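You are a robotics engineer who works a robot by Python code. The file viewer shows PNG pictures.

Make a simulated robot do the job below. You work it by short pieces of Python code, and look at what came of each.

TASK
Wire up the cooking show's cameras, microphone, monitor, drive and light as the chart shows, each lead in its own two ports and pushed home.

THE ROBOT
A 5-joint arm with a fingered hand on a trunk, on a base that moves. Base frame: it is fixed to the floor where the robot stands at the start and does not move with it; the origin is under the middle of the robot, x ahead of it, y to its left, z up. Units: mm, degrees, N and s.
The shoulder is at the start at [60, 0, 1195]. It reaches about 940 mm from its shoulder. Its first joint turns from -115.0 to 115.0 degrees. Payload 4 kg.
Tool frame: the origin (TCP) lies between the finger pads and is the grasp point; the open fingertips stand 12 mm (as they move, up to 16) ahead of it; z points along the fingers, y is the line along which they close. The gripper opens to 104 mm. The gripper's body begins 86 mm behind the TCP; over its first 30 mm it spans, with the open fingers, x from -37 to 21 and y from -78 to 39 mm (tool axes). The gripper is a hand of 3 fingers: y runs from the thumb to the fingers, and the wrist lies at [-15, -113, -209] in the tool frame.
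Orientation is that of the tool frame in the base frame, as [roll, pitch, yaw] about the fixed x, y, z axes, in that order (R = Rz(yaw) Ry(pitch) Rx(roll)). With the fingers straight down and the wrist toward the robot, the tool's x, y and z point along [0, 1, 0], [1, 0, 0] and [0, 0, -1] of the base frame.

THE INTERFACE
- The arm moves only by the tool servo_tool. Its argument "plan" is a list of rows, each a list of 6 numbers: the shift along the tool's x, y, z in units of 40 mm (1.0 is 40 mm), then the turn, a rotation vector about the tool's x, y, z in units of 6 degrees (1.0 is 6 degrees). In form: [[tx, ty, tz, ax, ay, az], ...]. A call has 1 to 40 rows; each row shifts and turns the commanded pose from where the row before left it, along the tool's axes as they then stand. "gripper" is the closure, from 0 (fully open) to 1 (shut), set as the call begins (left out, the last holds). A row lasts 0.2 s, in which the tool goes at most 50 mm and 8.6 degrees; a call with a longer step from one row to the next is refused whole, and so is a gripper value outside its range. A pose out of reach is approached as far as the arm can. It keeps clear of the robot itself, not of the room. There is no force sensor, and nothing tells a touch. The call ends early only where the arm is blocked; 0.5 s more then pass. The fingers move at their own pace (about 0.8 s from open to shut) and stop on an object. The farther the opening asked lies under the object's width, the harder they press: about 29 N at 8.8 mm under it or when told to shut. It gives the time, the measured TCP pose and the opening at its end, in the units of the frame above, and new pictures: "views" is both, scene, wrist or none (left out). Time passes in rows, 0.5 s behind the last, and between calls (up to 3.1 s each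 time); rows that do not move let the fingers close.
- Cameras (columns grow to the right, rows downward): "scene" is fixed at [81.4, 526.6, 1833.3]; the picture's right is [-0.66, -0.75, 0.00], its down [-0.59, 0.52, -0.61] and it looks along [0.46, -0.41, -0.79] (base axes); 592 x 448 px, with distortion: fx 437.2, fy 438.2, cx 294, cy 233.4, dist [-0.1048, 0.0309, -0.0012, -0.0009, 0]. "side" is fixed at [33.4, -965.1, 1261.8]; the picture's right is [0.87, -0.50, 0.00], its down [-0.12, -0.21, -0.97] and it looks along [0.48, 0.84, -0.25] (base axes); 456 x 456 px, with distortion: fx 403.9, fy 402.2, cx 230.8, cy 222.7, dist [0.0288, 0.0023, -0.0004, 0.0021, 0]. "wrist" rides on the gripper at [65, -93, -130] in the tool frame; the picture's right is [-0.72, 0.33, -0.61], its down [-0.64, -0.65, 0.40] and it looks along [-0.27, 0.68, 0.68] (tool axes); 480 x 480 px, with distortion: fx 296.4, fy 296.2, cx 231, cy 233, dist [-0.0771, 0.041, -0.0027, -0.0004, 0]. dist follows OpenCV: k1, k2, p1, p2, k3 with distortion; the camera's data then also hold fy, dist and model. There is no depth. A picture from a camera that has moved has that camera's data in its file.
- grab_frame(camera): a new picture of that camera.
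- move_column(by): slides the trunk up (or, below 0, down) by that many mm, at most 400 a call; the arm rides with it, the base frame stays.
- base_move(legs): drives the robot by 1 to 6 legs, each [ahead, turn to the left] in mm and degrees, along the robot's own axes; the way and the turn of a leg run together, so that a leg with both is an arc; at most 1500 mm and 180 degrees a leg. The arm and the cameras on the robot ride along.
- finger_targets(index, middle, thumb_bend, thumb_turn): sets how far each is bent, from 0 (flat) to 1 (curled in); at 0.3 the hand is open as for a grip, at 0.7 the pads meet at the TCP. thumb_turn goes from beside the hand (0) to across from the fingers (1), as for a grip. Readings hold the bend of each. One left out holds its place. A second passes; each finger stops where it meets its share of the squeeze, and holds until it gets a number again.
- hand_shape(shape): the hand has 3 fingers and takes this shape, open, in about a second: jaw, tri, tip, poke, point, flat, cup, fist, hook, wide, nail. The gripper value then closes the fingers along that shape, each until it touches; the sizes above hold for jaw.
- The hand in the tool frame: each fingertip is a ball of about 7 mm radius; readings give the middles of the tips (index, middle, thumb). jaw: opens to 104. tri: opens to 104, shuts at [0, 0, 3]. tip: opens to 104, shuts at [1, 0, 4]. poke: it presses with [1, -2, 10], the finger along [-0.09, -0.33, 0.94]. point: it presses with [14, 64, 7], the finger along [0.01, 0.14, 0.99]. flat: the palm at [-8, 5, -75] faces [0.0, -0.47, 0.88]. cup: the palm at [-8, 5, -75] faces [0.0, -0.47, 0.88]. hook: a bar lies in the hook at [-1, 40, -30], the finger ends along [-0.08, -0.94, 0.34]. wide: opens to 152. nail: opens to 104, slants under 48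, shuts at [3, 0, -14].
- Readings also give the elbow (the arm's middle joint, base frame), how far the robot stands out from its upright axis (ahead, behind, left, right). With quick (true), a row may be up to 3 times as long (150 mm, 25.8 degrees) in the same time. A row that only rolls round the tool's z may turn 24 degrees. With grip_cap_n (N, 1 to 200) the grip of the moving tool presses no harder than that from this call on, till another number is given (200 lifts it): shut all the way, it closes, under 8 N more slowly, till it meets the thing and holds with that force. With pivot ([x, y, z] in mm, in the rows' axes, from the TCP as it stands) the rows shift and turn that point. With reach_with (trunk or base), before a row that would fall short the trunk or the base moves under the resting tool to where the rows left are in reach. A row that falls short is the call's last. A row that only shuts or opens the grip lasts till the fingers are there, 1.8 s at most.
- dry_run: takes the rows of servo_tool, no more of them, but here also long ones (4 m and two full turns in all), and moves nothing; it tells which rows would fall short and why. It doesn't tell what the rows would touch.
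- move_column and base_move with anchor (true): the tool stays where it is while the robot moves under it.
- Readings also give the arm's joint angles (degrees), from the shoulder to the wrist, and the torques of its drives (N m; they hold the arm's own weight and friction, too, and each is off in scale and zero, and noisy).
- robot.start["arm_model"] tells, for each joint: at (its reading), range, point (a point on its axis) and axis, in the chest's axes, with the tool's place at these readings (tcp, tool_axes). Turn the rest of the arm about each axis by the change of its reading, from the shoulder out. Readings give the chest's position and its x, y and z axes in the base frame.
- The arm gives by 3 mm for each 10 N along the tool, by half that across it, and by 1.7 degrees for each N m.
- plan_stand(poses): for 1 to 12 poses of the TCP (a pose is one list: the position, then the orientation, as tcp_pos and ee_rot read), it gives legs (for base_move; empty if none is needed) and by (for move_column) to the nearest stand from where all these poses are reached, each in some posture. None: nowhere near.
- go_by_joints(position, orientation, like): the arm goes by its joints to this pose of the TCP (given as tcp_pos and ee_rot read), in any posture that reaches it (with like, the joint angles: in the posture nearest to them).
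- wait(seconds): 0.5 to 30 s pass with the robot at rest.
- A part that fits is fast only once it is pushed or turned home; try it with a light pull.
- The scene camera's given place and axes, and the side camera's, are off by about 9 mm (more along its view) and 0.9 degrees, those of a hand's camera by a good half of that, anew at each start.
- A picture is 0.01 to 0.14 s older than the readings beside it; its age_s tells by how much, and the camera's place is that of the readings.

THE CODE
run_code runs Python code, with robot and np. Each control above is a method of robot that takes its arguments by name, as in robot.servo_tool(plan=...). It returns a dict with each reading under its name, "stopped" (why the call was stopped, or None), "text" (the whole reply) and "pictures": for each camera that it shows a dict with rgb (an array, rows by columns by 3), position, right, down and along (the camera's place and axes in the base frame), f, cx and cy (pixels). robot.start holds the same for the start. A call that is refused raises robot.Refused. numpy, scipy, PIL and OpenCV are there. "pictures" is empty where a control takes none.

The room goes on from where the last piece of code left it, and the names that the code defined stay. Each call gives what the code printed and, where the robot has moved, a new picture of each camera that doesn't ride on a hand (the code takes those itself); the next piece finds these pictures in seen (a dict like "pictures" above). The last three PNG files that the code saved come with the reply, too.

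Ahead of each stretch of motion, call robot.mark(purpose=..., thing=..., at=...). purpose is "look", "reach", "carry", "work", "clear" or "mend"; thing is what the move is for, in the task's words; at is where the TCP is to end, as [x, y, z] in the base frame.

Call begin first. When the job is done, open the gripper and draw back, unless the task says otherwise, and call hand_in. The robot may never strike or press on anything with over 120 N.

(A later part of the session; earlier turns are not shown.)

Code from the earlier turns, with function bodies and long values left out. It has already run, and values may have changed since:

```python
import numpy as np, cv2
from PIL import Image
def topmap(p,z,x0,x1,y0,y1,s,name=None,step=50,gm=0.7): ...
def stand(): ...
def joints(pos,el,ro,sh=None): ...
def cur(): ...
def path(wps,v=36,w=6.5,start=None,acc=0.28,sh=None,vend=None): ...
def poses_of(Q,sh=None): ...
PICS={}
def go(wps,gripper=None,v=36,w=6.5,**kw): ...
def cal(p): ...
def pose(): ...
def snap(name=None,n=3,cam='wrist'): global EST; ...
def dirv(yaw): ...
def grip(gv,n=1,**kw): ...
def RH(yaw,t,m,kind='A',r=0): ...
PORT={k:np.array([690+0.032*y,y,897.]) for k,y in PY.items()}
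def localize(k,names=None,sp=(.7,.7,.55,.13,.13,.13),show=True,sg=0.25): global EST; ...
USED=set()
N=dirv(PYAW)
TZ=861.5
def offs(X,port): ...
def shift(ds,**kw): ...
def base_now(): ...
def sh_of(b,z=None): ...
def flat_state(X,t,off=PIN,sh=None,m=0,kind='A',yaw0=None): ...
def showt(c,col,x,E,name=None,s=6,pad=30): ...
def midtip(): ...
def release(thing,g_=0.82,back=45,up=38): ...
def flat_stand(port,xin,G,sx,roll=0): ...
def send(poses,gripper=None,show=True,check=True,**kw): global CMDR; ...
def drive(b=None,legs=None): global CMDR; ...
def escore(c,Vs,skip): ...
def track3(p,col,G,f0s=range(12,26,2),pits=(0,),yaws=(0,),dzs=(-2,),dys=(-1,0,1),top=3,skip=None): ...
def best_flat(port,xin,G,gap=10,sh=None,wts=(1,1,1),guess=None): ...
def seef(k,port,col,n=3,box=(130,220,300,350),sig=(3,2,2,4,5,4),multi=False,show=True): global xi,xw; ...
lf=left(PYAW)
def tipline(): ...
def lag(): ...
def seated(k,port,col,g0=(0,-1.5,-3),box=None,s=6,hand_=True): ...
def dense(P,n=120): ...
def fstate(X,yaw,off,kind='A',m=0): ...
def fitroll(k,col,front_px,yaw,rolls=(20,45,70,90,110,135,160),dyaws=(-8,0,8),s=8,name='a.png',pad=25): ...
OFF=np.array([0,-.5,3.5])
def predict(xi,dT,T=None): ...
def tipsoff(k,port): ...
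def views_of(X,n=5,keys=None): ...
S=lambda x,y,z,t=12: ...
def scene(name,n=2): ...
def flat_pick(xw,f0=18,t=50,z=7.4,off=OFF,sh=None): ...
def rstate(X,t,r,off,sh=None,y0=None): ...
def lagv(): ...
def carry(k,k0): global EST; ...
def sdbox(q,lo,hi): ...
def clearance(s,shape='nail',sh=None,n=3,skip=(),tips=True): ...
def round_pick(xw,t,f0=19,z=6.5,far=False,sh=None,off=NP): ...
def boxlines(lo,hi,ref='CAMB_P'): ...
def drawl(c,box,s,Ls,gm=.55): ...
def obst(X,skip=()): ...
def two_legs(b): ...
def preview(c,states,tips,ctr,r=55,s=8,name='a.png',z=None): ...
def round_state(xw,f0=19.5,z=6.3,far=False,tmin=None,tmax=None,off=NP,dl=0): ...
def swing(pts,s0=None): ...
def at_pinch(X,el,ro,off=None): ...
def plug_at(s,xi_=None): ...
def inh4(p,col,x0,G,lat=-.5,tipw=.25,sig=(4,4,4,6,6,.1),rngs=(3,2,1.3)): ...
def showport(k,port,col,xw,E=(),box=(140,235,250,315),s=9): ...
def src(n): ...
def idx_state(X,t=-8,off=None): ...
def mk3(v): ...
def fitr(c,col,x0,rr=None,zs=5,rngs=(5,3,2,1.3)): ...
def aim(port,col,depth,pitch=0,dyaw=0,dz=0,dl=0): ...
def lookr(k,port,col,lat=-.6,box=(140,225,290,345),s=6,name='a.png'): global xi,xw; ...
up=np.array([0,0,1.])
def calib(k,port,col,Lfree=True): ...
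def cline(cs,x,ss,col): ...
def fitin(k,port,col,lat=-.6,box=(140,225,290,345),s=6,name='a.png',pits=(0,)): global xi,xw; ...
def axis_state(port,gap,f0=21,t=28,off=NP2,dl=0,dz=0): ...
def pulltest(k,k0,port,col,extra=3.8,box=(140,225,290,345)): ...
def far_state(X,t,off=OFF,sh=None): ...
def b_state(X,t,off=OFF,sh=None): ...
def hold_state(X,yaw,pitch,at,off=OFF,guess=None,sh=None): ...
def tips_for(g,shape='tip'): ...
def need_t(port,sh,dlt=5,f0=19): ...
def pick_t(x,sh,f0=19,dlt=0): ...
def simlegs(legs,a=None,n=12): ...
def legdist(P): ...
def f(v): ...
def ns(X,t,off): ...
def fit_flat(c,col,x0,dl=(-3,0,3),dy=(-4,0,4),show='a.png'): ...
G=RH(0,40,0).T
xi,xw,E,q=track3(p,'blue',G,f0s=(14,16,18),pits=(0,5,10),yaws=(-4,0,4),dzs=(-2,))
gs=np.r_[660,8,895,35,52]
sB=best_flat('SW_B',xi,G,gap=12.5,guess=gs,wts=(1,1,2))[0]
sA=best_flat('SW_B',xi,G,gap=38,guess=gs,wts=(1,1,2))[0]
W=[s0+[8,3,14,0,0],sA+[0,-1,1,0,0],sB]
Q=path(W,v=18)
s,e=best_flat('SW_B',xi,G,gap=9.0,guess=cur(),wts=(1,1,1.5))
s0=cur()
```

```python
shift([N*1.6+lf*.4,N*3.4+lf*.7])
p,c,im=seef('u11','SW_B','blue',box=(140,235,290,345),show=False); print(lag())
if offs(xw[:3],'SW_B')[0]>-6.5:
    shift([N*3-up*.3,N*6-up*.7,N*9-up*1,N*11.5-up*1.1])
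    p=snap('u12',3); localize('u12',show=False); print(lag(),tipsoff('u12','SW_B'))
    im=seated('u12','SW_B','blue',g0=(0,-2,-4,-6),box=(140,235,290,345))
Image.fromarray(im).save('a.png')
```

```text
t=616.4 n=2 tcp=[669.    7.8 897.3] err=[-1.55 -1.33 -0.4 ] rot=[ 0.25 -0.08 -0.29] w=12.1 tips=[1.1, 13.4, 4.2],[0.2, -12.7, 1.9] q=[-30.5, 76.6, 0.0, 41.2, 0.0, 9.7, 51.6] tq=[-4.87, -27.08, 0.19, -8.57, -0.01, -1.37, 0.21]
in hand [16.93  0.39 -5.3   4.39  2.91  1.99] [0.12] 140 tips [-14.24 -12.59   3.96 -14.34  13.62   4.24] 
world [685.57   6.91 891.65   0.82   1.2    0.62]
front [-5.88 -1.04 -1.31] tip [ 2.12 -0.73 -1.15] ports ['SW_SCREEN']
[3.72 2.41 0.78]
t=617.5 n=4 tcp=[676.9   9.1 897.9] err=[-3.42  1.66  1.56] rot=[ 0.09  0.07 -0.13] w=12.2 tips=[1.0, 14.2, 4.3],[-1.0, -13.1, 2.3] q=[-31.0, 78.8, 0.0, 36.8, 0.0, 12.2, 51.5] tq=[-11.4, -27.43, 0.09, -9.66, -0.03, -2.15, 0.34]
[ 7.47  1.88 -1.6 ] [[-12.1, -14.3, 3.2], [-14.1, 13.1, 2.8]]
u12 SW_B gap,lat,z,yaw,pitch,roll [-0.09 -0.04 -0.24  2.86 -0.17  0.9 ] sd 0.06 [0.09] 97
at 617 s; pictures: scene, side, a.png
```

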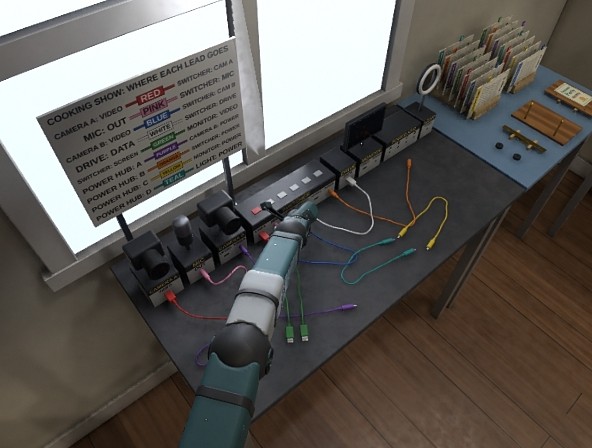

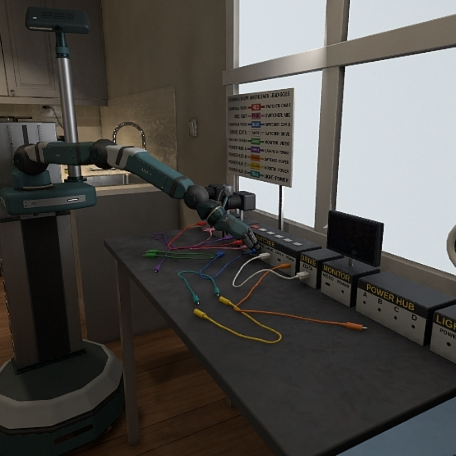

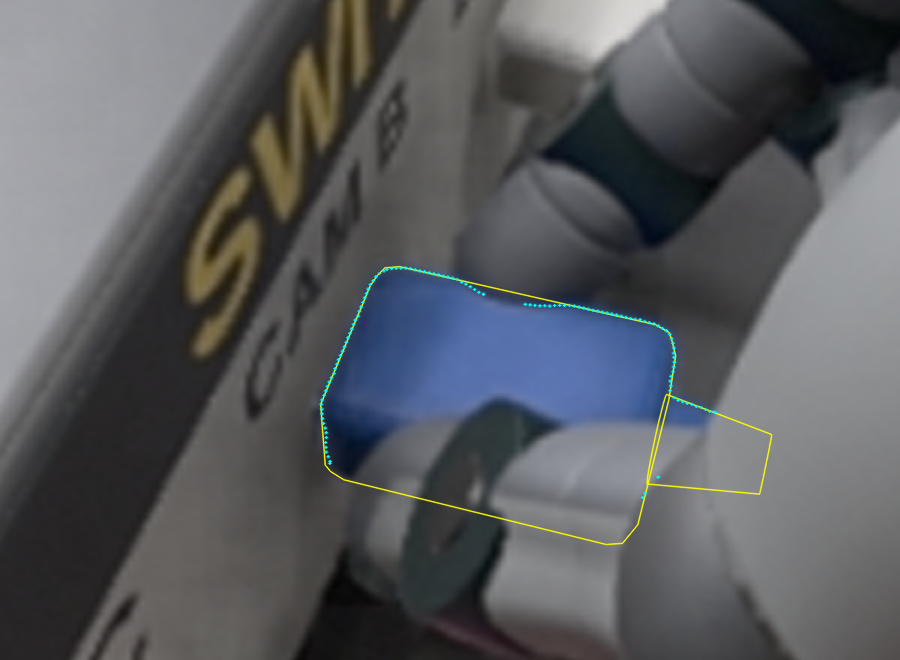

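```python
pulltest('u13','u12','SW_B','blue',extra=4.0,box=(140,235,290,345))
cs=scene('d21',n=8)
Image.fromarray(topmap(cs,TZ+4,300,720,-300,300,2,step=50)).save('b.png')
```

```text
t=618.5 n=3 tcp=[674.5   7.4 899.3] err=[ 9.68  0.71 -0.82] rot=[ 0.04 -0.02  0.36] w=12.0 tips=[1.5, 14.6, 4.8],[-0.2, -12.7, 2.7] q=[-30.6, 77.7, 0.0, 38.9, 0.0, 11.1, 51.7] tq=[2.21, -25.32, 0.29, -7.05, -0.03, -0.56, -0.05]
[[-13.6, -15.4, 2.9], [-15.3, 12.0, 2.9]] lag [-1.54  0.87  0.51]
u13 SW_B gap,lat,z,yaw,pitch,roll [-0.09 -0.34 -0.09  2.53  0.33  0.44] sd 0.07 [0.09] 100
at 618 s; pictures: scene, side, a.png, b.png
```

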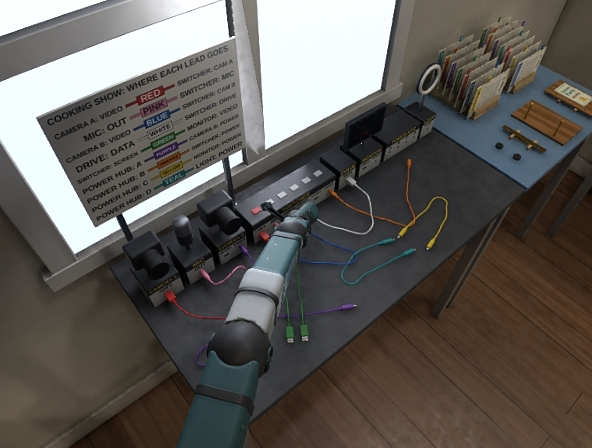

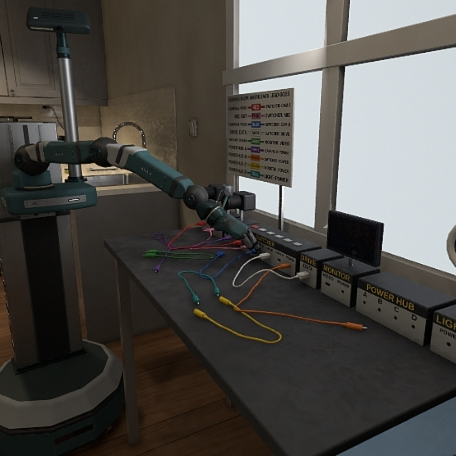

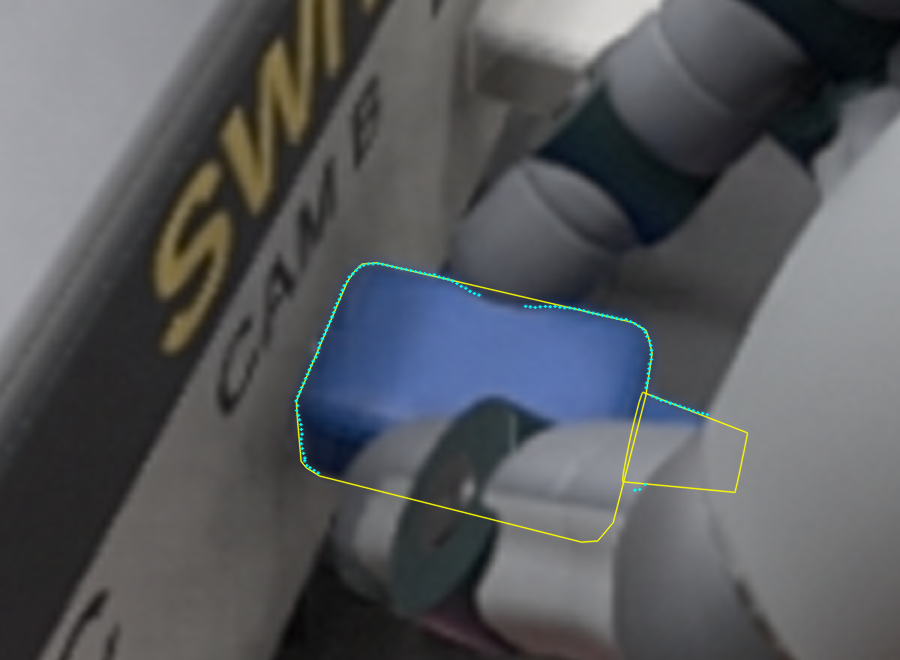

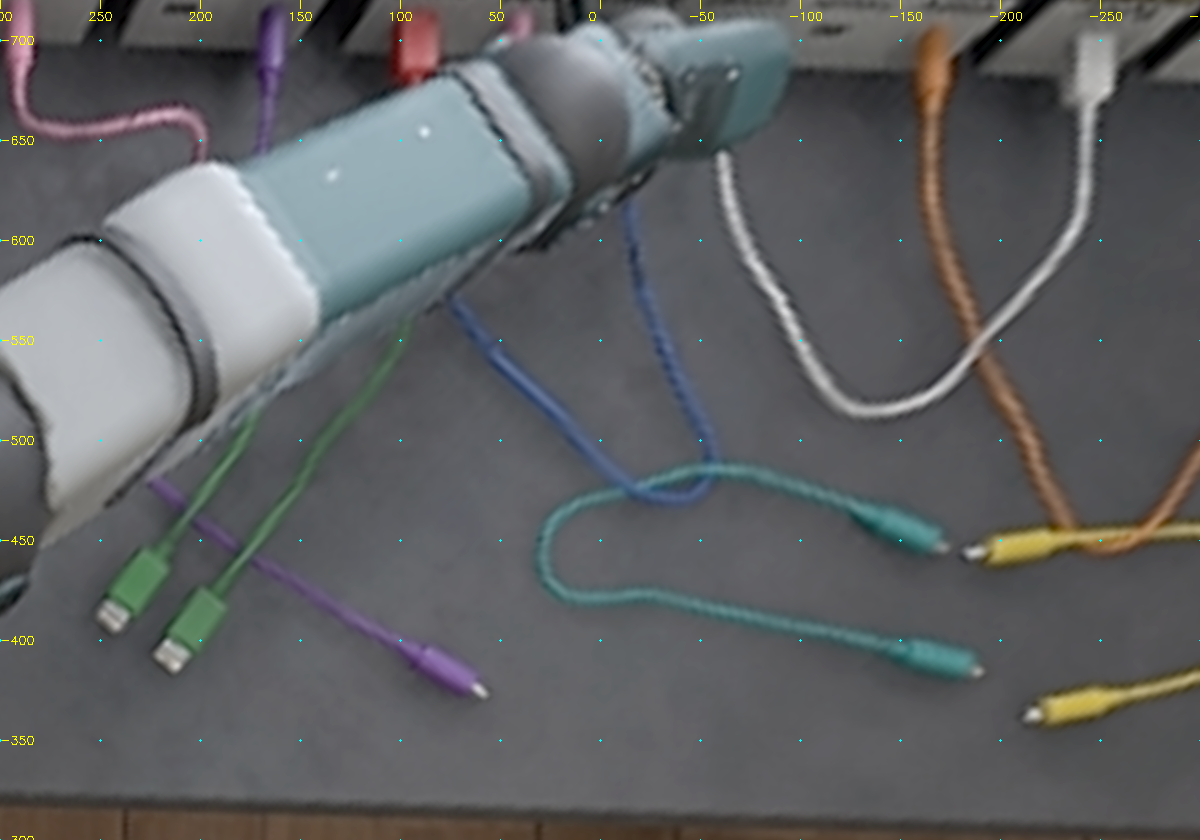

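```python
USED.add('SW_B')
c=cal(PICS['u13']); Image.fromarray(topmap(c,TZ+6,520,700,-20,240,4,step=20)).save('a.png')
Image.fromarray(PICS['u13']['rgb'].astype(np.uint8)).resize((960,960),Image.LANCZOS).save('b.png')
```

```text
at 618 s; pictures: a.png, b.png
```

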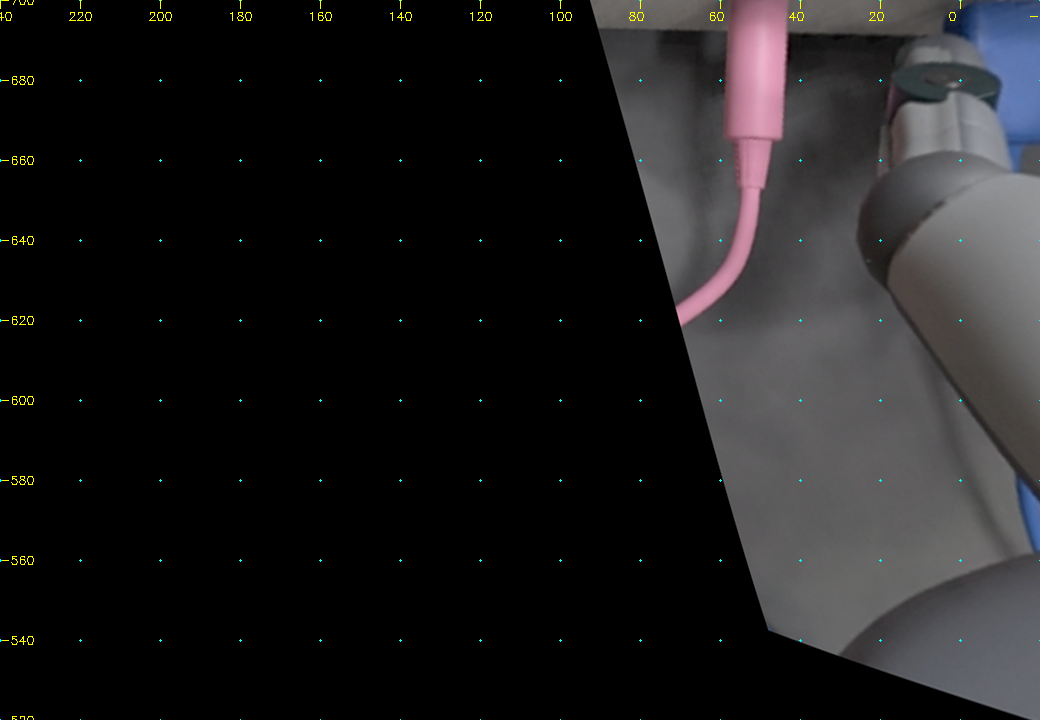

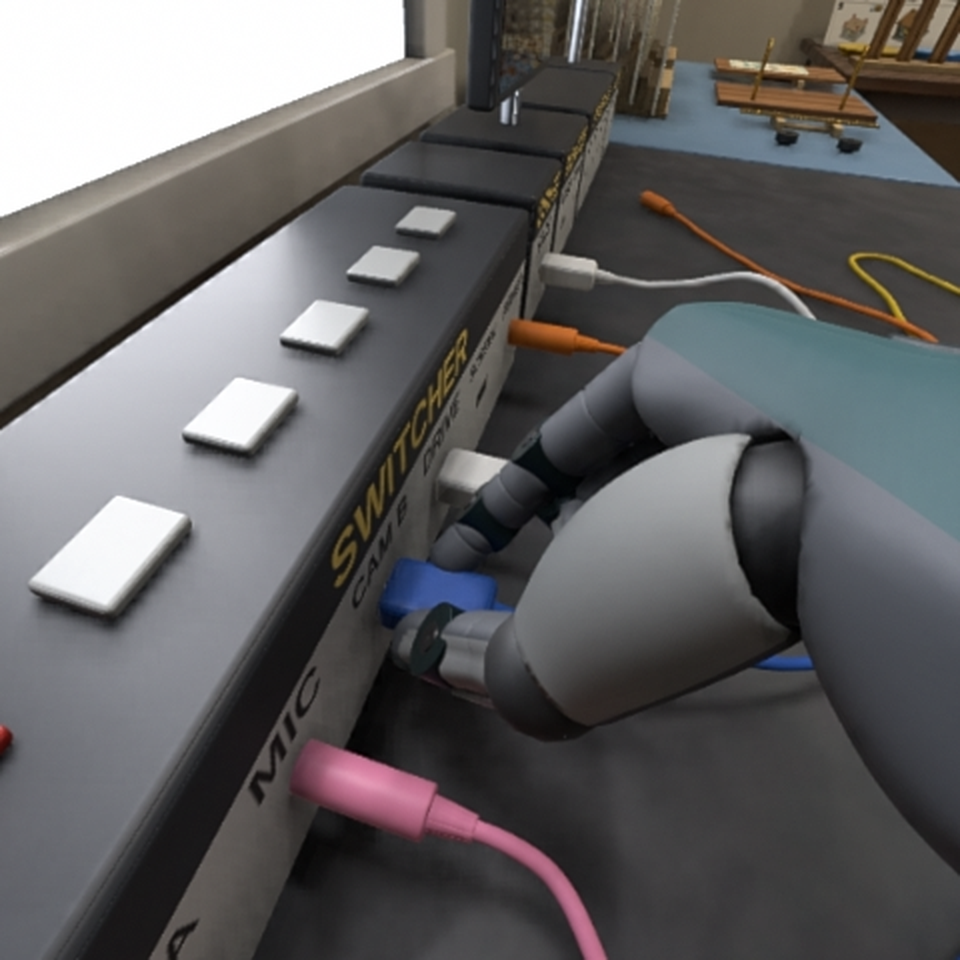

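```python
hv,y=flat_state(np.array([580,72,TZ+58.]),2,off=OFF); print(hv,y,joints(hv[:3],hv[3],hv[4]))
s0=cur(); zt=pose()[1][:,2]
Wc=[s0+np.r_[-zt*13-N*4,0,0],s0+np.r_[-zt*30-N*35,0,0],hv]
Q=path(Wc,v=26,w=7.5); print(len(Q),min(clearance(s,'tip',n=1,skip=('SW_B',),tips=False)[0] for s in Q))
W=release('blue lead',0.745,back=35,up=30)
robot.mark(purpose='reach',thing='blue lead',at=[float(v) for v in hv[:3]])
go(W+[hv],v=26,w=7.5)
p=snap('v1',2); localize('v1'); c=cal(p)
Image.fromarray(topmap(c,TZ+6,520,700,0,200,5,step=10)).save('a.png')
Image.fromarray(p['rgb'].astype(np.uint8)).resize((960,960),Image.LANCZOS).save('b.png')
```

```text
[580.15  71.51 923.    52.96   3.31] 31.17765502695693 [-29.05  58.96  62.02  21.98   3.31 633.26]
13 (11, 'thIP', 'SW_MIC')
t=622.9 n=13 tcp=[580.6  71.5 922.3] err=[ 0.45 -0.01 -0.7 ] rot=[ 0.22  0.02 -0.11] w=26.1 tips=[0.7, 20.4, 4.3],[-0.3, -21.2, 2.6] q=[-29.2, 59.1, 0.0, 61.9, 0.0, 22.2, 3.5] tq=[-0.09, -24.14, 0.24, -8.06, -0.04, -0.6, 0.03]
loc v1 [-0.13 -0.32  0.24 -0.04 -0.02 -0.01] ['SW_SCREEN', 'MON_V'] max px 0.08
at 623 s; pictures: scene, side, a.png, b.png
```

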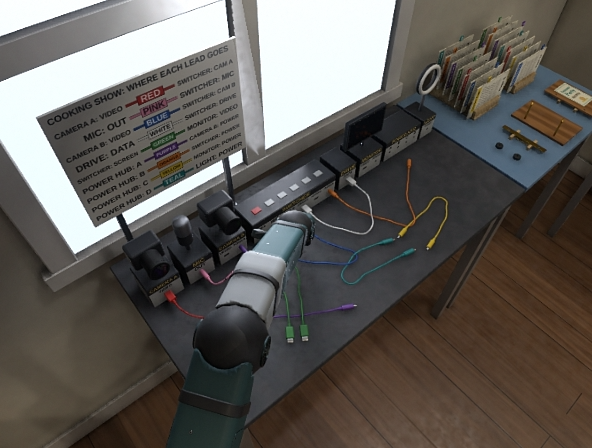

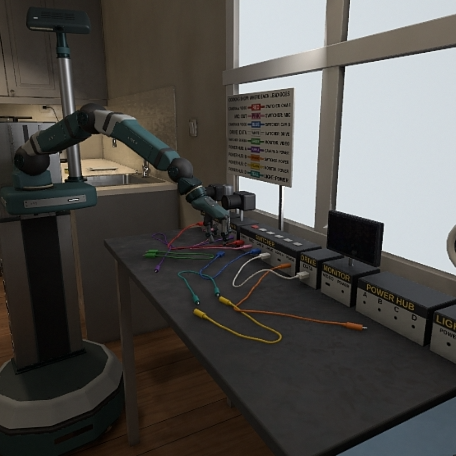

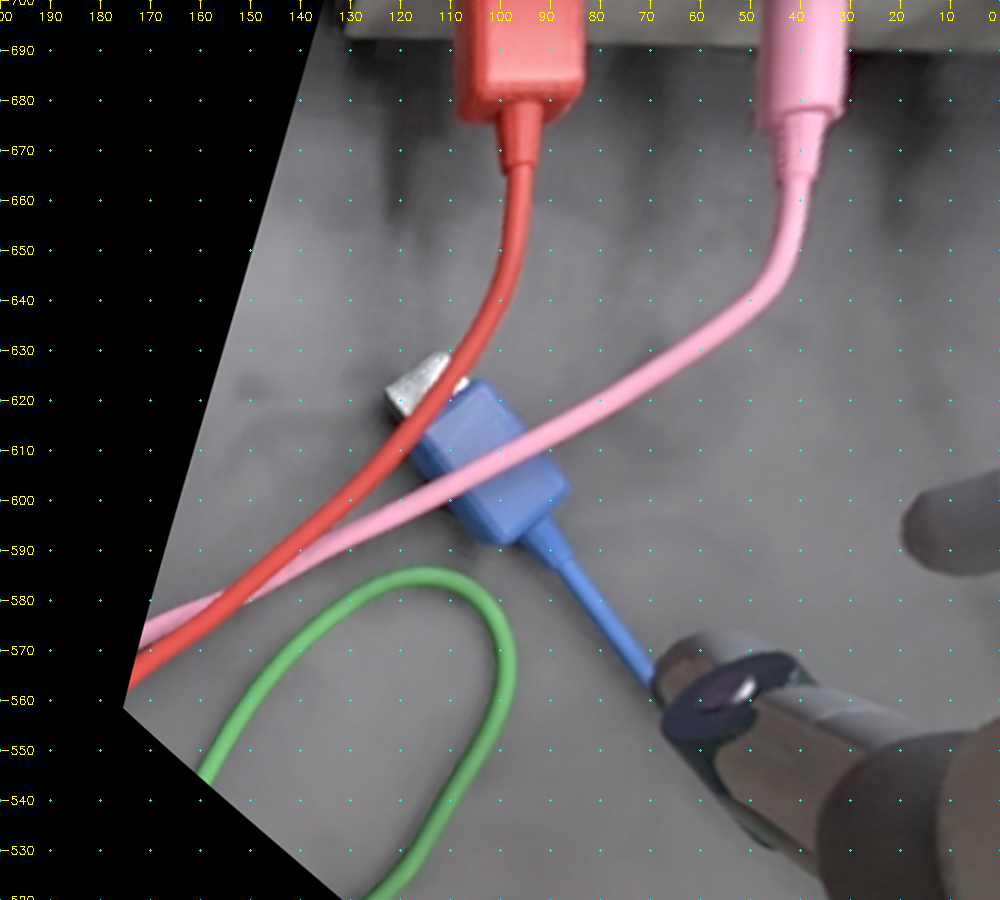

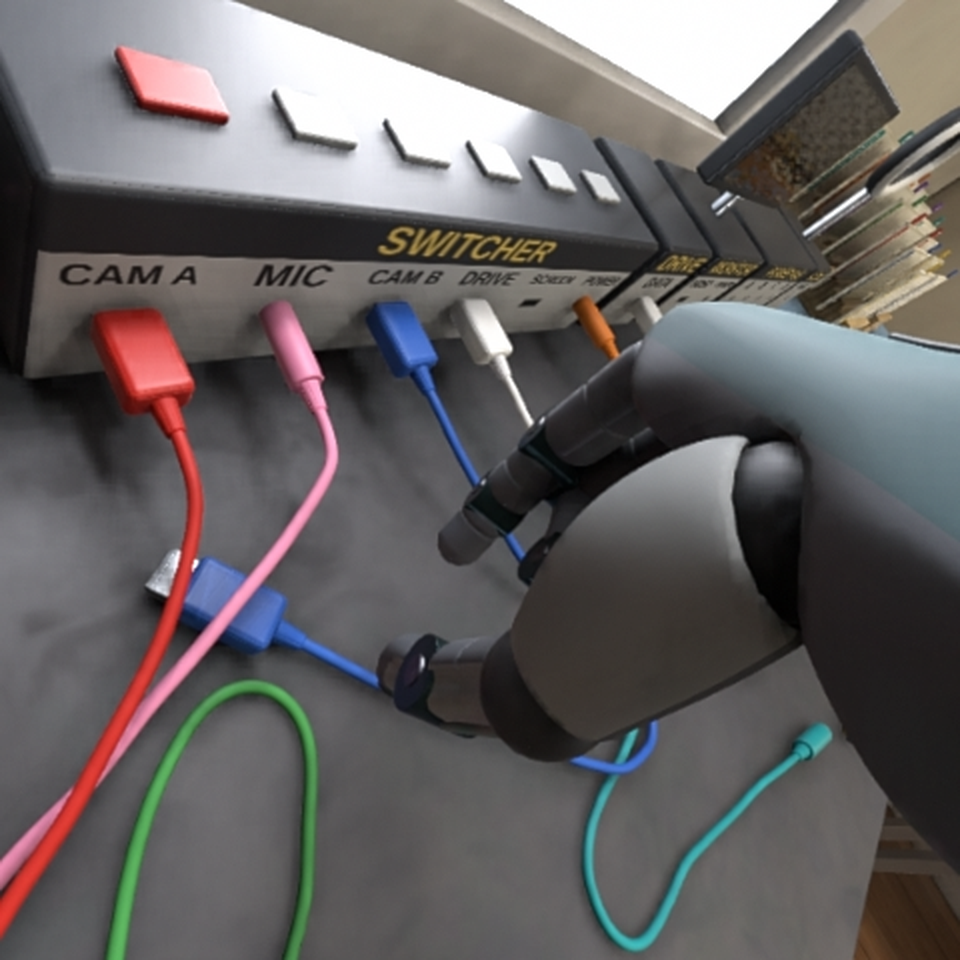

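```python
c=cal(PICS['v1']); xw=fit_flat(c,'blue',[618,110,38],dl=(-2,0,2),dy=(-3,0,3)); XB1=xw.copy(); print(pick_t(xw,stand(),f0=16,dlt=-5))
for dl in (0,-2,-4): print(dl,need_t('CAMB_V',stand(),dlt=dl))
```

```text
plug [618.81 112.56 867.35  38.63   0.     0.  ] [0.16] tips [-57.72 -28.9   50.6  -53.32  12.47  52.38] tipline yaw 32.6
(-4.7, array([-33.,  63.,  64.,  16.,  -8., 629.]), [(8, 'idxPIP', 'SW_MIC'), (19, 'thIP', 'table')])
0 (53.5, array([-41.,  55.,  98., -34.,  66., 511.]), [(4, 'midPIP', 'CAMB_P'), (10, 'idxPIP', 'CAMB_P')])
-2 (48.6, array([-41.,  53.,  97., -28.,  62., 516.]), [(3, 'midPIP', 'CAMB_P'), (12, 'idxPIP', 'CAMB_P')])
-4 (44.4, array([-41.,  53.,  96., -23.,  58., 521.]), [(3, 'midPIP', 'CAMB_P'), (14, 'idxPIP', 'CAMB_P')])
at 623 s; pictures: a.png
```

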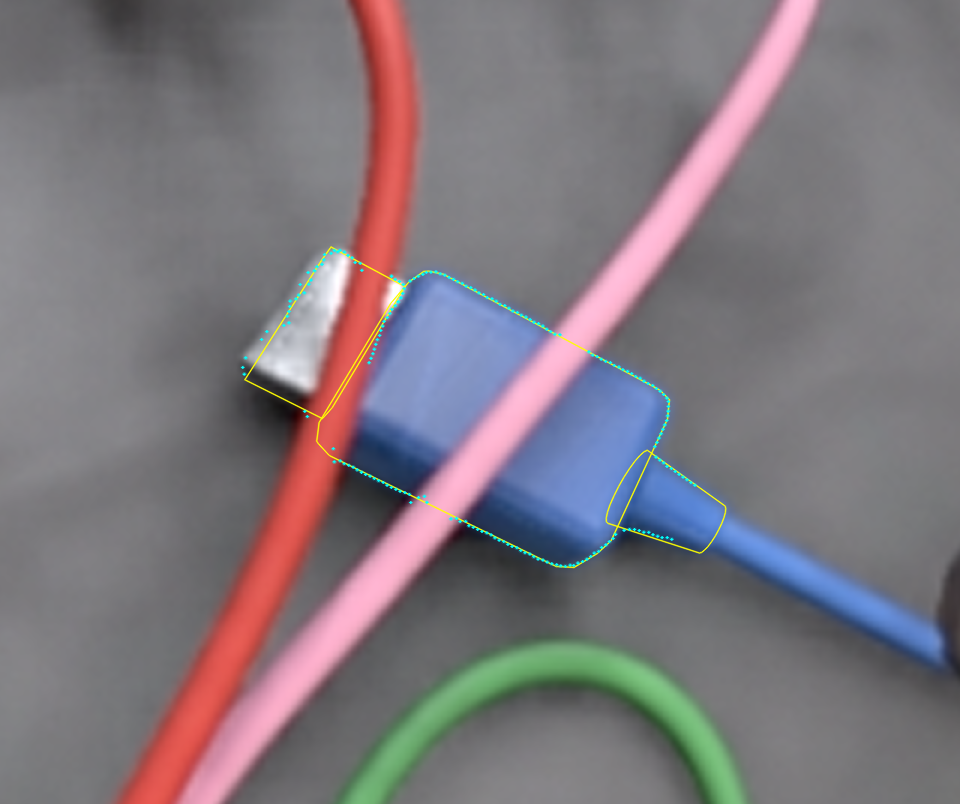

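```python
t0=-4.5
sp_,y=flat_pick(XB1,f0=16.5,t=t0,z=9.6); sb_,_=flat_pick(XB1,f0=42,t=t0,z=13); sa_,_=flat_pick(XB1,f0=48,t=t0,z=28); print(y,clearance(sp_,'tip',tips=False))
robot.mark(purpose='reach',thing='blue lead',at=[float(v) for v in sp_[:3]])
go([sa_,sb_,sp_],gripper=0.735,v=12)
p=snap('v2',2); localize('v2'); c=cal(p)
xw=fit_flat(c,'blue',XB1[[0,1,3]],dl=(0,),dy=(0,))
```

```text
43.35145875145804 [(9, 'idxPIP', 'SW_MIC'), (21, 'thIP', 'table'), (27, 'midPIP', 'SW_MIC')]
t=625.4 n=10 tcp=[605.1 101.6 874.7] err=[-1.36 -0.48  0.11] rot=[ 0.14 -0.15 -0.05] w=27.0 tips=[0.1, 21.8, 4.1],[-0.7, -22.2, 2.2] q=[-32.7, 62.0, 0.0, 64.6, 0.0, 16.2, -7.3] tq=[-1.09, -23.91, 0.24, -7.2, -0.01, -0.67, 0.14]
plug [618.15 112.24 867.35  38.16   0.     0.  ] [0.13] tips [-15.24 -21.49   4.16 -19.83  22.27   6.1 ] tipline yaw 44.2
at 625 s; pictures: scene, side, a.png
```

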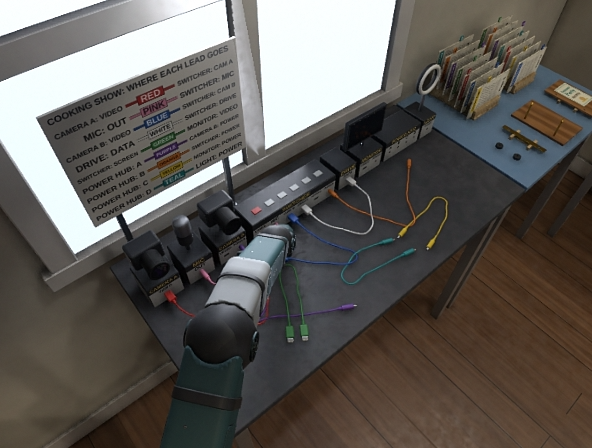

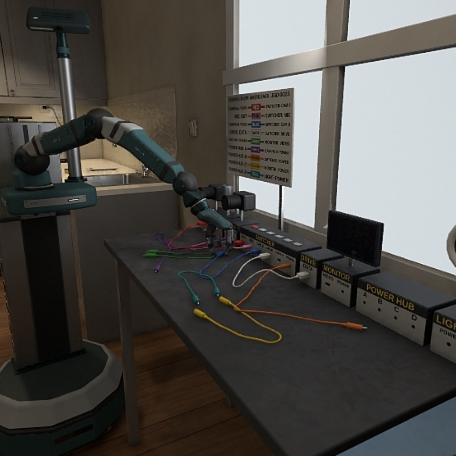

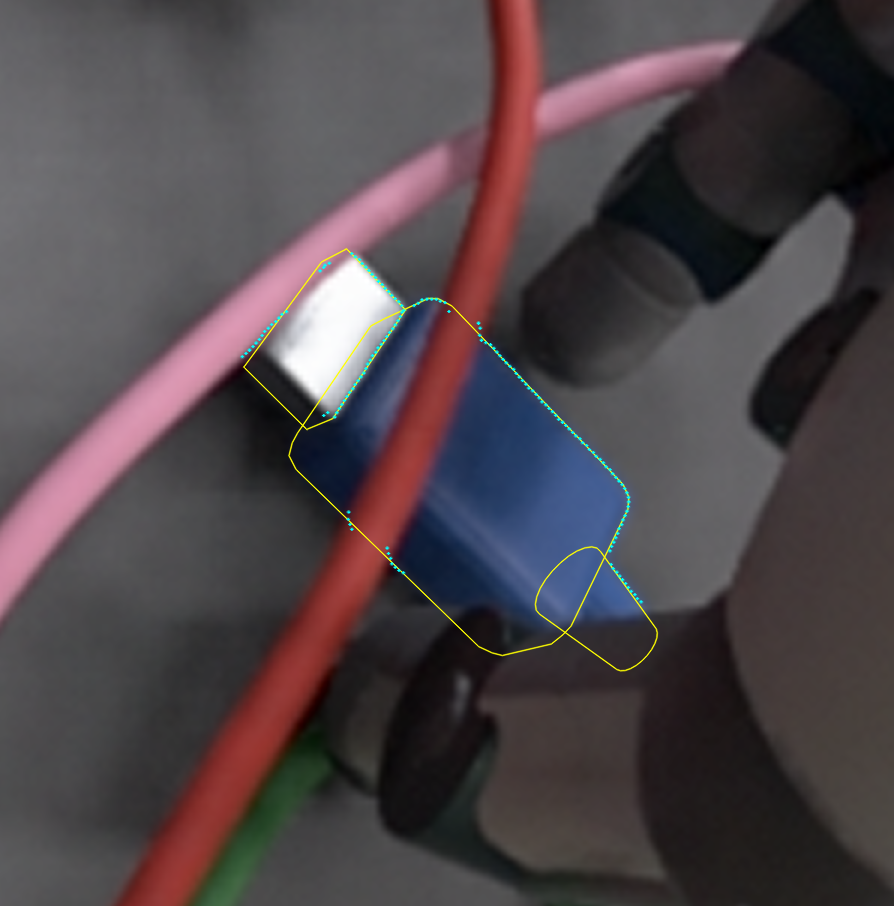

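```python
shift([-up*1.6+dirv(40)*.8]); grip(1.0,grip_cap_n=5)
p=snap('v3',2); localize('v3'); c=cal(p)
xw=fit_flat(c,'blue',xw[[0,1,3]],dl=(0,),dy=(0,2))
```

```text
t=626.1 n=1 tcp=[605.2 103.2 874.5] err=[-0.07  0.74  0.5 ] rot=[ 0.15 -0.16 -0.03] w=28.3 tips=[0.1, 21.8, 4.1],[-0.7, -22.2, 2.2] q=[-32.8, 62.0, 0.0, 64.6, 0.0, 16.2, -7.3] tq=[-1.72, -22.19, 0.24, -6.92, -0.03, -0.39, 0.15]
t=627.2 tcp=[605.0, 103.0, 876.1] w=9.4 tips=[[0.3, 11.5, 4.8], [-9.1, -4.2, -48.6], [-0.6, -19.2, 3.9]] bend=[0.65, 0.94, 0.65, 1.0] tq=[-0.45, -21.97, -0.03, -6.41, 0.0, -0.73, 0.11]
plug [619.21 113.04 867.35  40.94   0.     0.  ] [0.3] tips [-16.35  -9.81   3.74 -18.46  20.83   4.77] tipline yaw 44.9
at 627 s; pictures: scene, side, a.png
```

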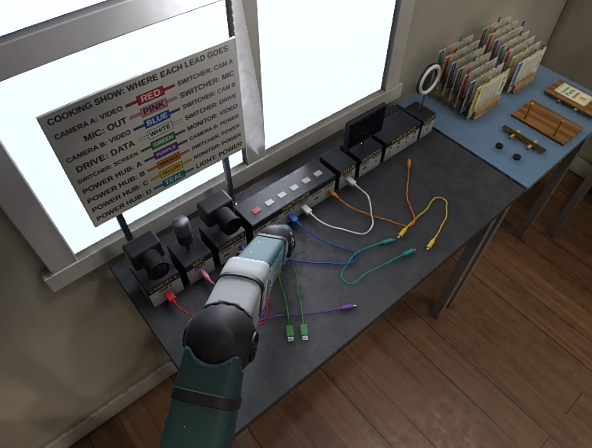

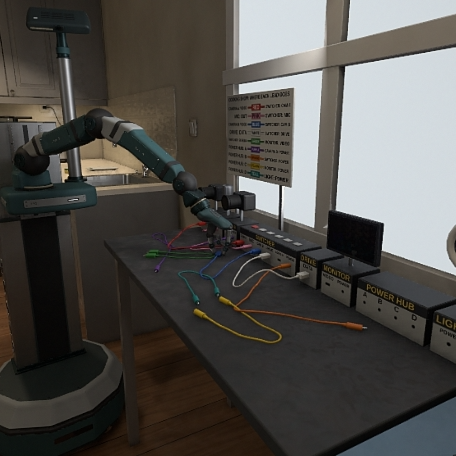

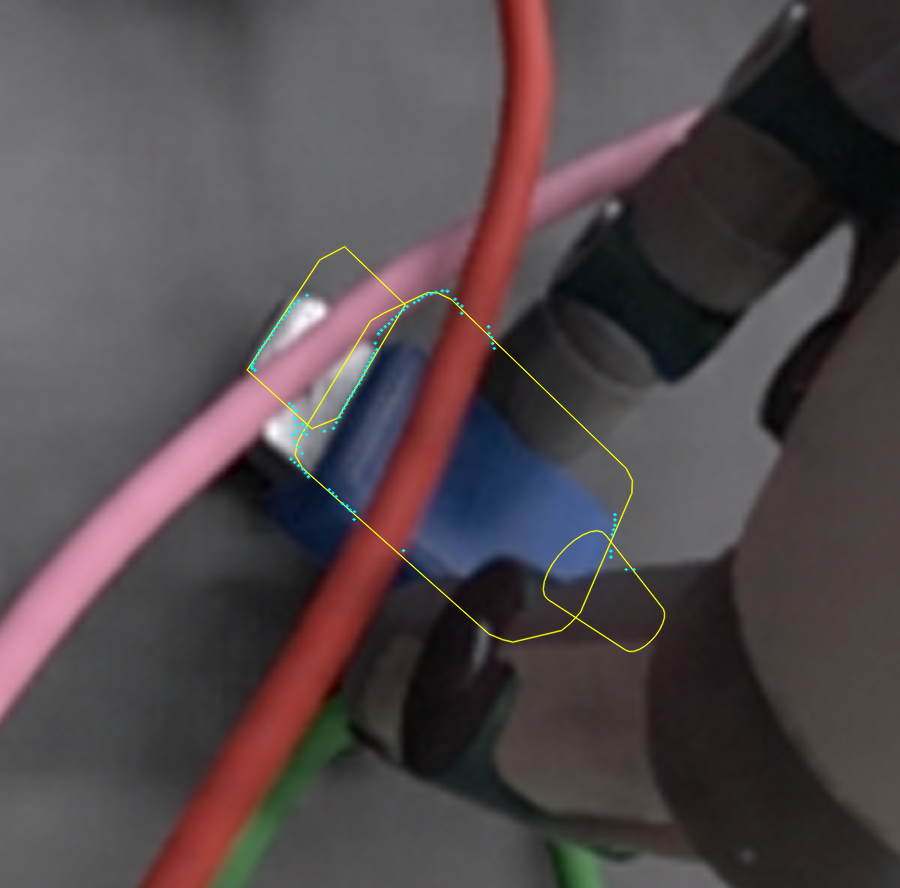

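```python
xw=fit_flat(c,'blue',[615.5,117,41],dl=(-1.5,0,1.5),dy=(-2,2),show=None)
P,R=pose(); mid=midtip(); X0=P+R@mid; print(X0-[0,0,TZ])
def at_z(X,z): return np.r_[X[:2],TZ+z]
W=[ns(at_z(X0-dirv(42)*18,12.5),-3,mid),ns(at_z(X0-dirv(44)*45,15),4,mid),ns([562,56,TZ+16],26,mid),ns([563,50,TZ+14.5],47,mid),ns([570,48,TZ+10],52,mid),ns([576,47,TZ+6.8],52,mid)]
Q=path(W,v=14,w=7); print(len(Q),min(clearance(s,'tip',n=1,tips=False)[0] for s in Q))
robot.mark(purpose='carry',thing='blue lead',at=[float(v) for v in PORT['CAMB_V']-N*35])
go(W,v=14,w=7)
p=snap('v4',2); localize('v4'); c=cal(p)
G=RH(0,50,0).T
xi,xw,E,q=track3(p,'blue',G,f0s=(14,16,18,20),pits=(0,5,10),yaws=(-6,-2,2),dzs=(-2,)); showt(c,'blue',xw,E,name='a.png',s=6,pad=40)
for wts in ((1,1,1),(1,1,3)):
    s,e=best_flat('CAMB_V',xi,G,gap=0,guess=np.r_[670,218,895,30,62],wts=wts); print(wts,s,e,clearance(s,'tip',tips=False),joints(s[:3],s[3],s[4]))
```

```text
plug [615.   117.68 867.35  42.7    0.     0.  ] [0.16] tips [-16.7  -15.57   3.74 -17.87  15.12   4.77] tipline yaw 44.9
[602.46 105.8   10.11]
17 (7, 'midPIP', 'table')
t=631.0 n=17 tcp=[571.3  43.9 871.7] err=[-0.45 -0.29  0.6 ] rot=[-0.17 -0.16 -0.1 ] w=7.4 tips=[1.4, 9.6, 3.8],[0.1, -14.2, 3.1] q=[-25.9, 64.5, 0.0, 79.6, 0.0, -24.9, 65.0] tq=[-1.14, -19.67, 0.27, -4.38, -0.02, -0.13, -0.05]
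loc v4 [-0.51 -0.41  0.   -0.   -0.01 -0.03] ['SW_SCREEN', 'MON_V', 'MON_P'] max px 0.1
in hand [19.56  3.86 -5.05  4.01 -1.34  2.95] sd [0.21 0.25 0.35 0.4  0.54 0.91] [0.15] 180 50 tips [-16.73 -12.14   3.91 -16.42  11.64   2.15] 
world [591.43  41.92 867.51 -11.75   0.85   2.69]
(1, 1, 1) [676.7  214.53 896.77  27.91  64.81] [ 1.72 -1.62  4.52] [(0, 'midPIP', 'CAMB_P'), (13, 'idxPIP', 'CAMB_P'), (23, 'thIP', 'boxes')] [-40.62  55.    97.12 -34.21  64.81 515.35]
(1, 1, 3) [676.38 215.69 895.06  29.07  70.93] [ 6.28 -4.69  1.62] [(2, 'midPIP', 'CAMB_P'), (7, 'idxPIP', 'CAMB_P'), (22, 'thIP', 'boxes')] [-40.68  55.09  97.22 -33.23  70.93 514.96]
at 631 s; pictures: scene, side, a.png
```

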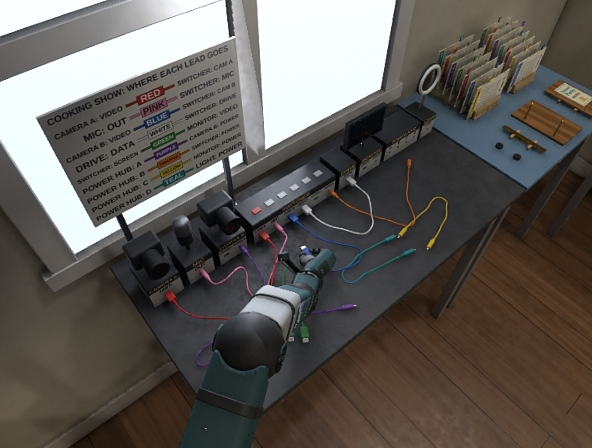

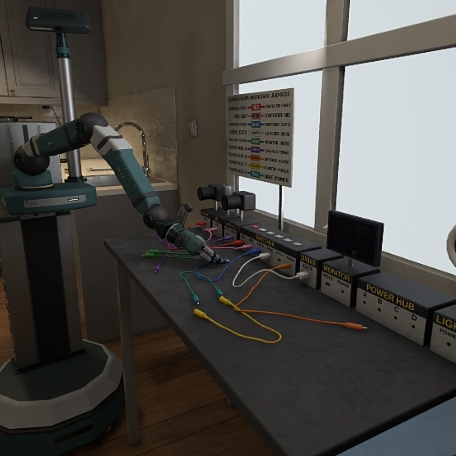

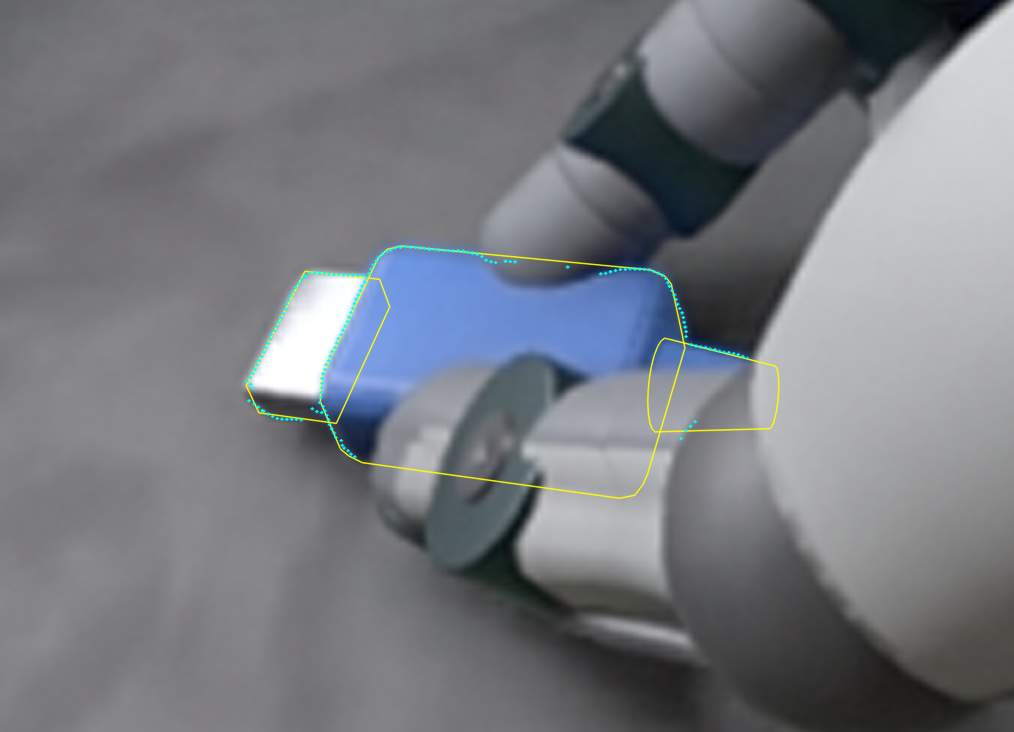

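```python
x_=xi.copy(); x_[3]+=1.0
for sx in (140,150): print(flat_stand('CAMB_V',x_,G,sx))
a=base_now()
for d_ in (80,100,120,140):
    b=np.r_[a[:2]-d_*dirv(a[2])[:2],a[2]]; sh=sh_of(b); s,e=best_flat('CAMB_V',x_,G,gap=0,guess=np.r_[670,218,895,30,62],sh=sh); print(d_,sh,e,clearance(s,'tip',sh=sh,tips=False),joints(s[:3],s[3],s[4],sh))
```

```text
(np.float64(829.1259160411965), np.float64(606.1093770467903), np.float64(1009.9986278335558))
(np.float64(816.5783276212478), np.float64(590.0643786000334), np.float64(1009.9986278335558))
80 [ 141.77  763.43 1139.93  -85.33] [ 0.81 -0.88  2.28] [(4, 'midPIP', 'CAMB_P'), (14, 'idxPIP', 'CAMB_P'), (21, 'thIP', 'boxes')] [-36.8   61.18  82.13 -25.5   63.55 572.33]
100 [ 140.14  783.37 1139.93  -85.33] [ 0.56 -0.63  1.6 ] [(5, 'midPIP', 'CAMB_P'), (15, 'idxPIP', 'CAMB_P'), (20, 'thIP', 'boxes')] [-35.93  63.07  77.73 -23.01  63.15 587.22]
120 [ 138.52  803.3  1139.93  -85.33] [ 0.33 -0.38  0.96] [(5, 'midPIP', 'CAMB_P'), (15, 'idxPIP', 'CAMB_P'), (20, 'thIP', 'boxes')] [-35.1   65.16  72.99 -20.36  62.76 602.34]
140 [ 136.89  823.23 1139.93  -85.33] [ 0.11 -0.13  0.33] [(6, 'midPIP', 'CAMB_P'), (16, 'idxPIP', 'CAMB_P'), (19, 'thIP', 'boxes')] [-34.31  67.48  67.8  -17.5   62.39 617.68]
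at 631 s; pictures: none, as the robot has not moved
```

```python
s0=cur()
go([s0+[5,3,22,0,0],s0+[22,28,47,0,0]],gripper=1.0,v=20,grip_cap_n=8)
drive(legs=[[-140,0]])
p=snap('v5',2); localize('v5'); c=cal(p)
xi,xw,E,q=track3(p,'blue',G,f0s=(15,17,19),pits=(0,5),yaws=(0,4),dzs=(-2.5,)); showt(c,'blue',xw,E,name='a.png',s=5,pad=70)
s,e=best_flat('CAMB_V',xi,G,gap=12.5,guess=cur(),wts=(1,1,2)); print(s,e)
```

```text
t=632.8 n=7 tcp=[594.9  72.  917.3] err=[ 1.51  0.43 -1.5 ] rot=[-0.13 -0.16  0.08] w=7.9 tips=[-0.3, 7.7, 3.9],[-1.0, -13.4, 2.7] q=[-28.6, 57.2, 0.0, 85.7, 0.0, -23.8, 65.1] tq=[-0.44, -22.96, 0.28, -6.3, 0.02, -1.07, 0.05]
base 634.6 [133.1  880.8  -85.37] shoulder [ 137.95  821.   1139.38  -85.37] tcp [583.4, 209.6, 915.2]
loc v5 [ 0.79 -1.37  0.63  0.04 -0.08 -0.02] ['CAMB_V', 'SW_SCREEN'] max px 0.15
in hand [20.19  4.63 -3.11  7.06  7.44  2.71] sd [0.18 0.23 0.34 0.47 0.68 1.31] [0.27] 187 45 tips [-17.75 -11.46   3.46 -16.49  12.03   2.26] 
world [604.49 208.32 914.09  -6.06   9.86   2.32]
[663.69 216.13 896.45  33.76  61.41] [ 4.12 -4.4   2.27]
at 635 s; pictures: scene, side, a.png
```

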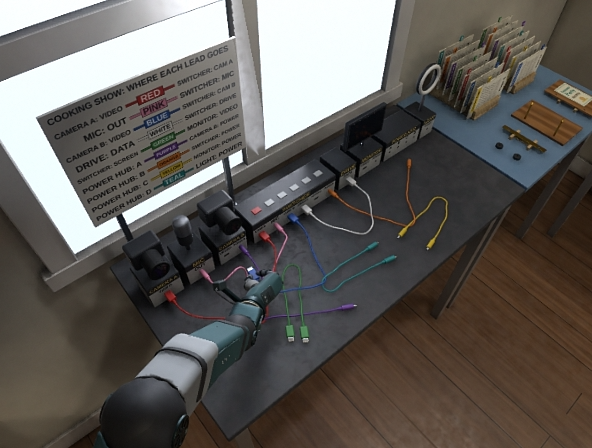

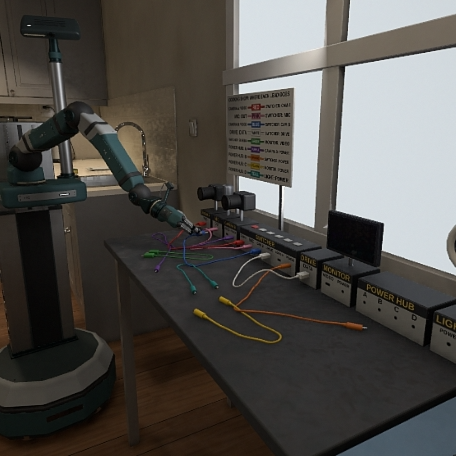

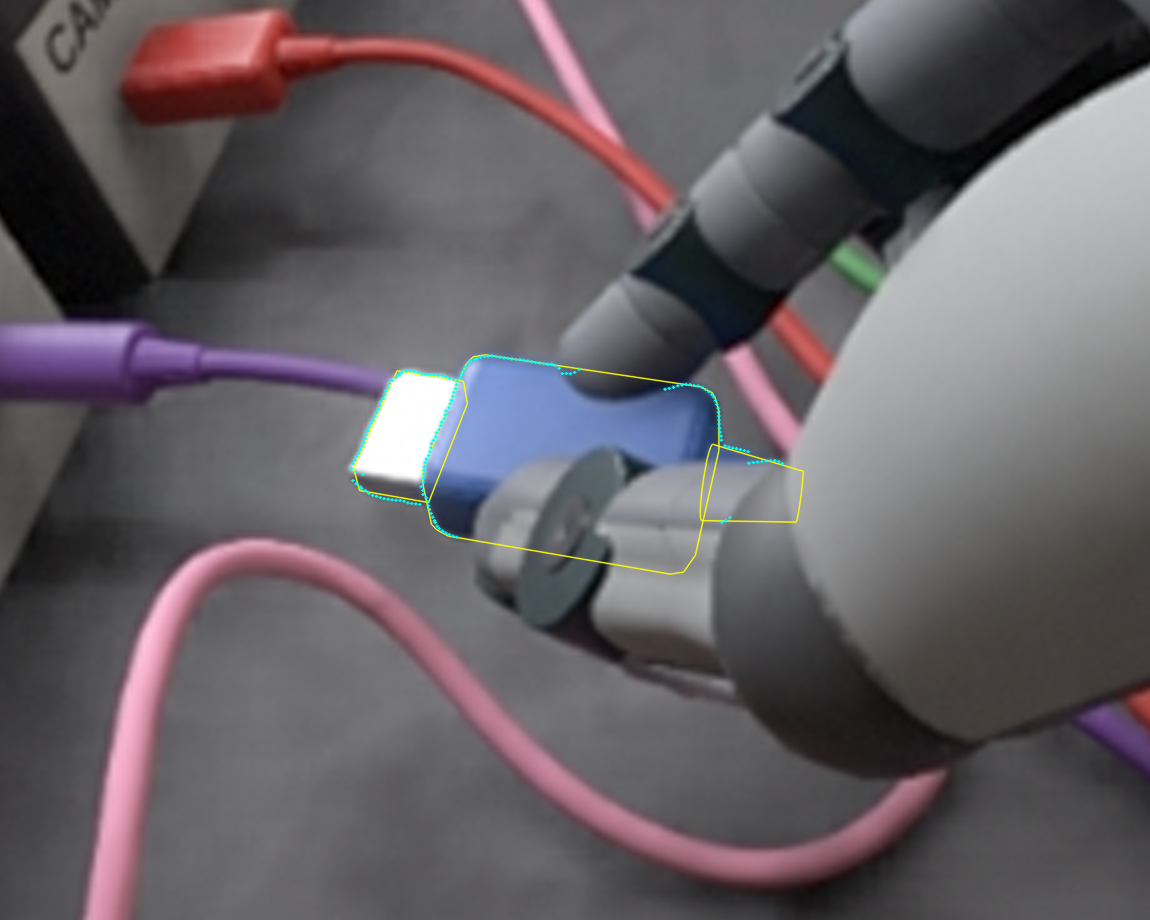

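```python
WT_=(1.3,.6,2.0)
sB,e=best_flat('CAMB_V',xi,G,gap=12,guess=cur(),wts=WT_); print(e,clearance(sB,'tip',tips=False)); sA=best_flat('CAMB_V',xi,G,gap=36,guess=cur(),wts=WT_)[0]
go([sA+[0,0,5,0,0],sB],v=18)
p,c,im=seef('v6','CAMB_V','blue',multi=True,box=(140,235,290,345)); print(lag(),tipline())
```

```text
[ 1.72 -8.08  1.68] [(14, 'midPIP', 'CAMB_P'), (18, 'idxPIP', 'CAMB_P'), (31, 'thIP', 'boxes')]
t=637.4 n=9 tcp=[663.6 219.8 895.1] err=[-0.39  3.16  0.36] rot=[0.12 0.07 0.11] w=7.7 tips=[0.5, 9.1, 4.5],[-0.5, -14.4, 3.2] q=[-33.8, 65.5, 0.0, 71.1, 0.0, -16.9, 63.0] tq=[-0.34, -23.93, 0.27, -7.09, -0.01, -0.96, 0.09]
in hand [20.96  3.64 -4.64  5.78  4.86  3.79] sd [0.17 0.25 0.38 0.61 0.92 1.34] [0.14] 138 34 tips [-18.14 -10.67   4.39 -17.4   12.82   2.84] 
world [685.46 220.25 890.68  -1.1    5.49   2.78]
front [-11.13   1.37  -2.28] tip [-3.17  1.42 -1.51] ports []
[-0.28 -1.01  0.2 ] (np.float64(-1.5336188674578477), np.float64(-0.8113718040211332), np.float64(23.55716451528071))
at 638 s; pictures: scene, side, a.png
```

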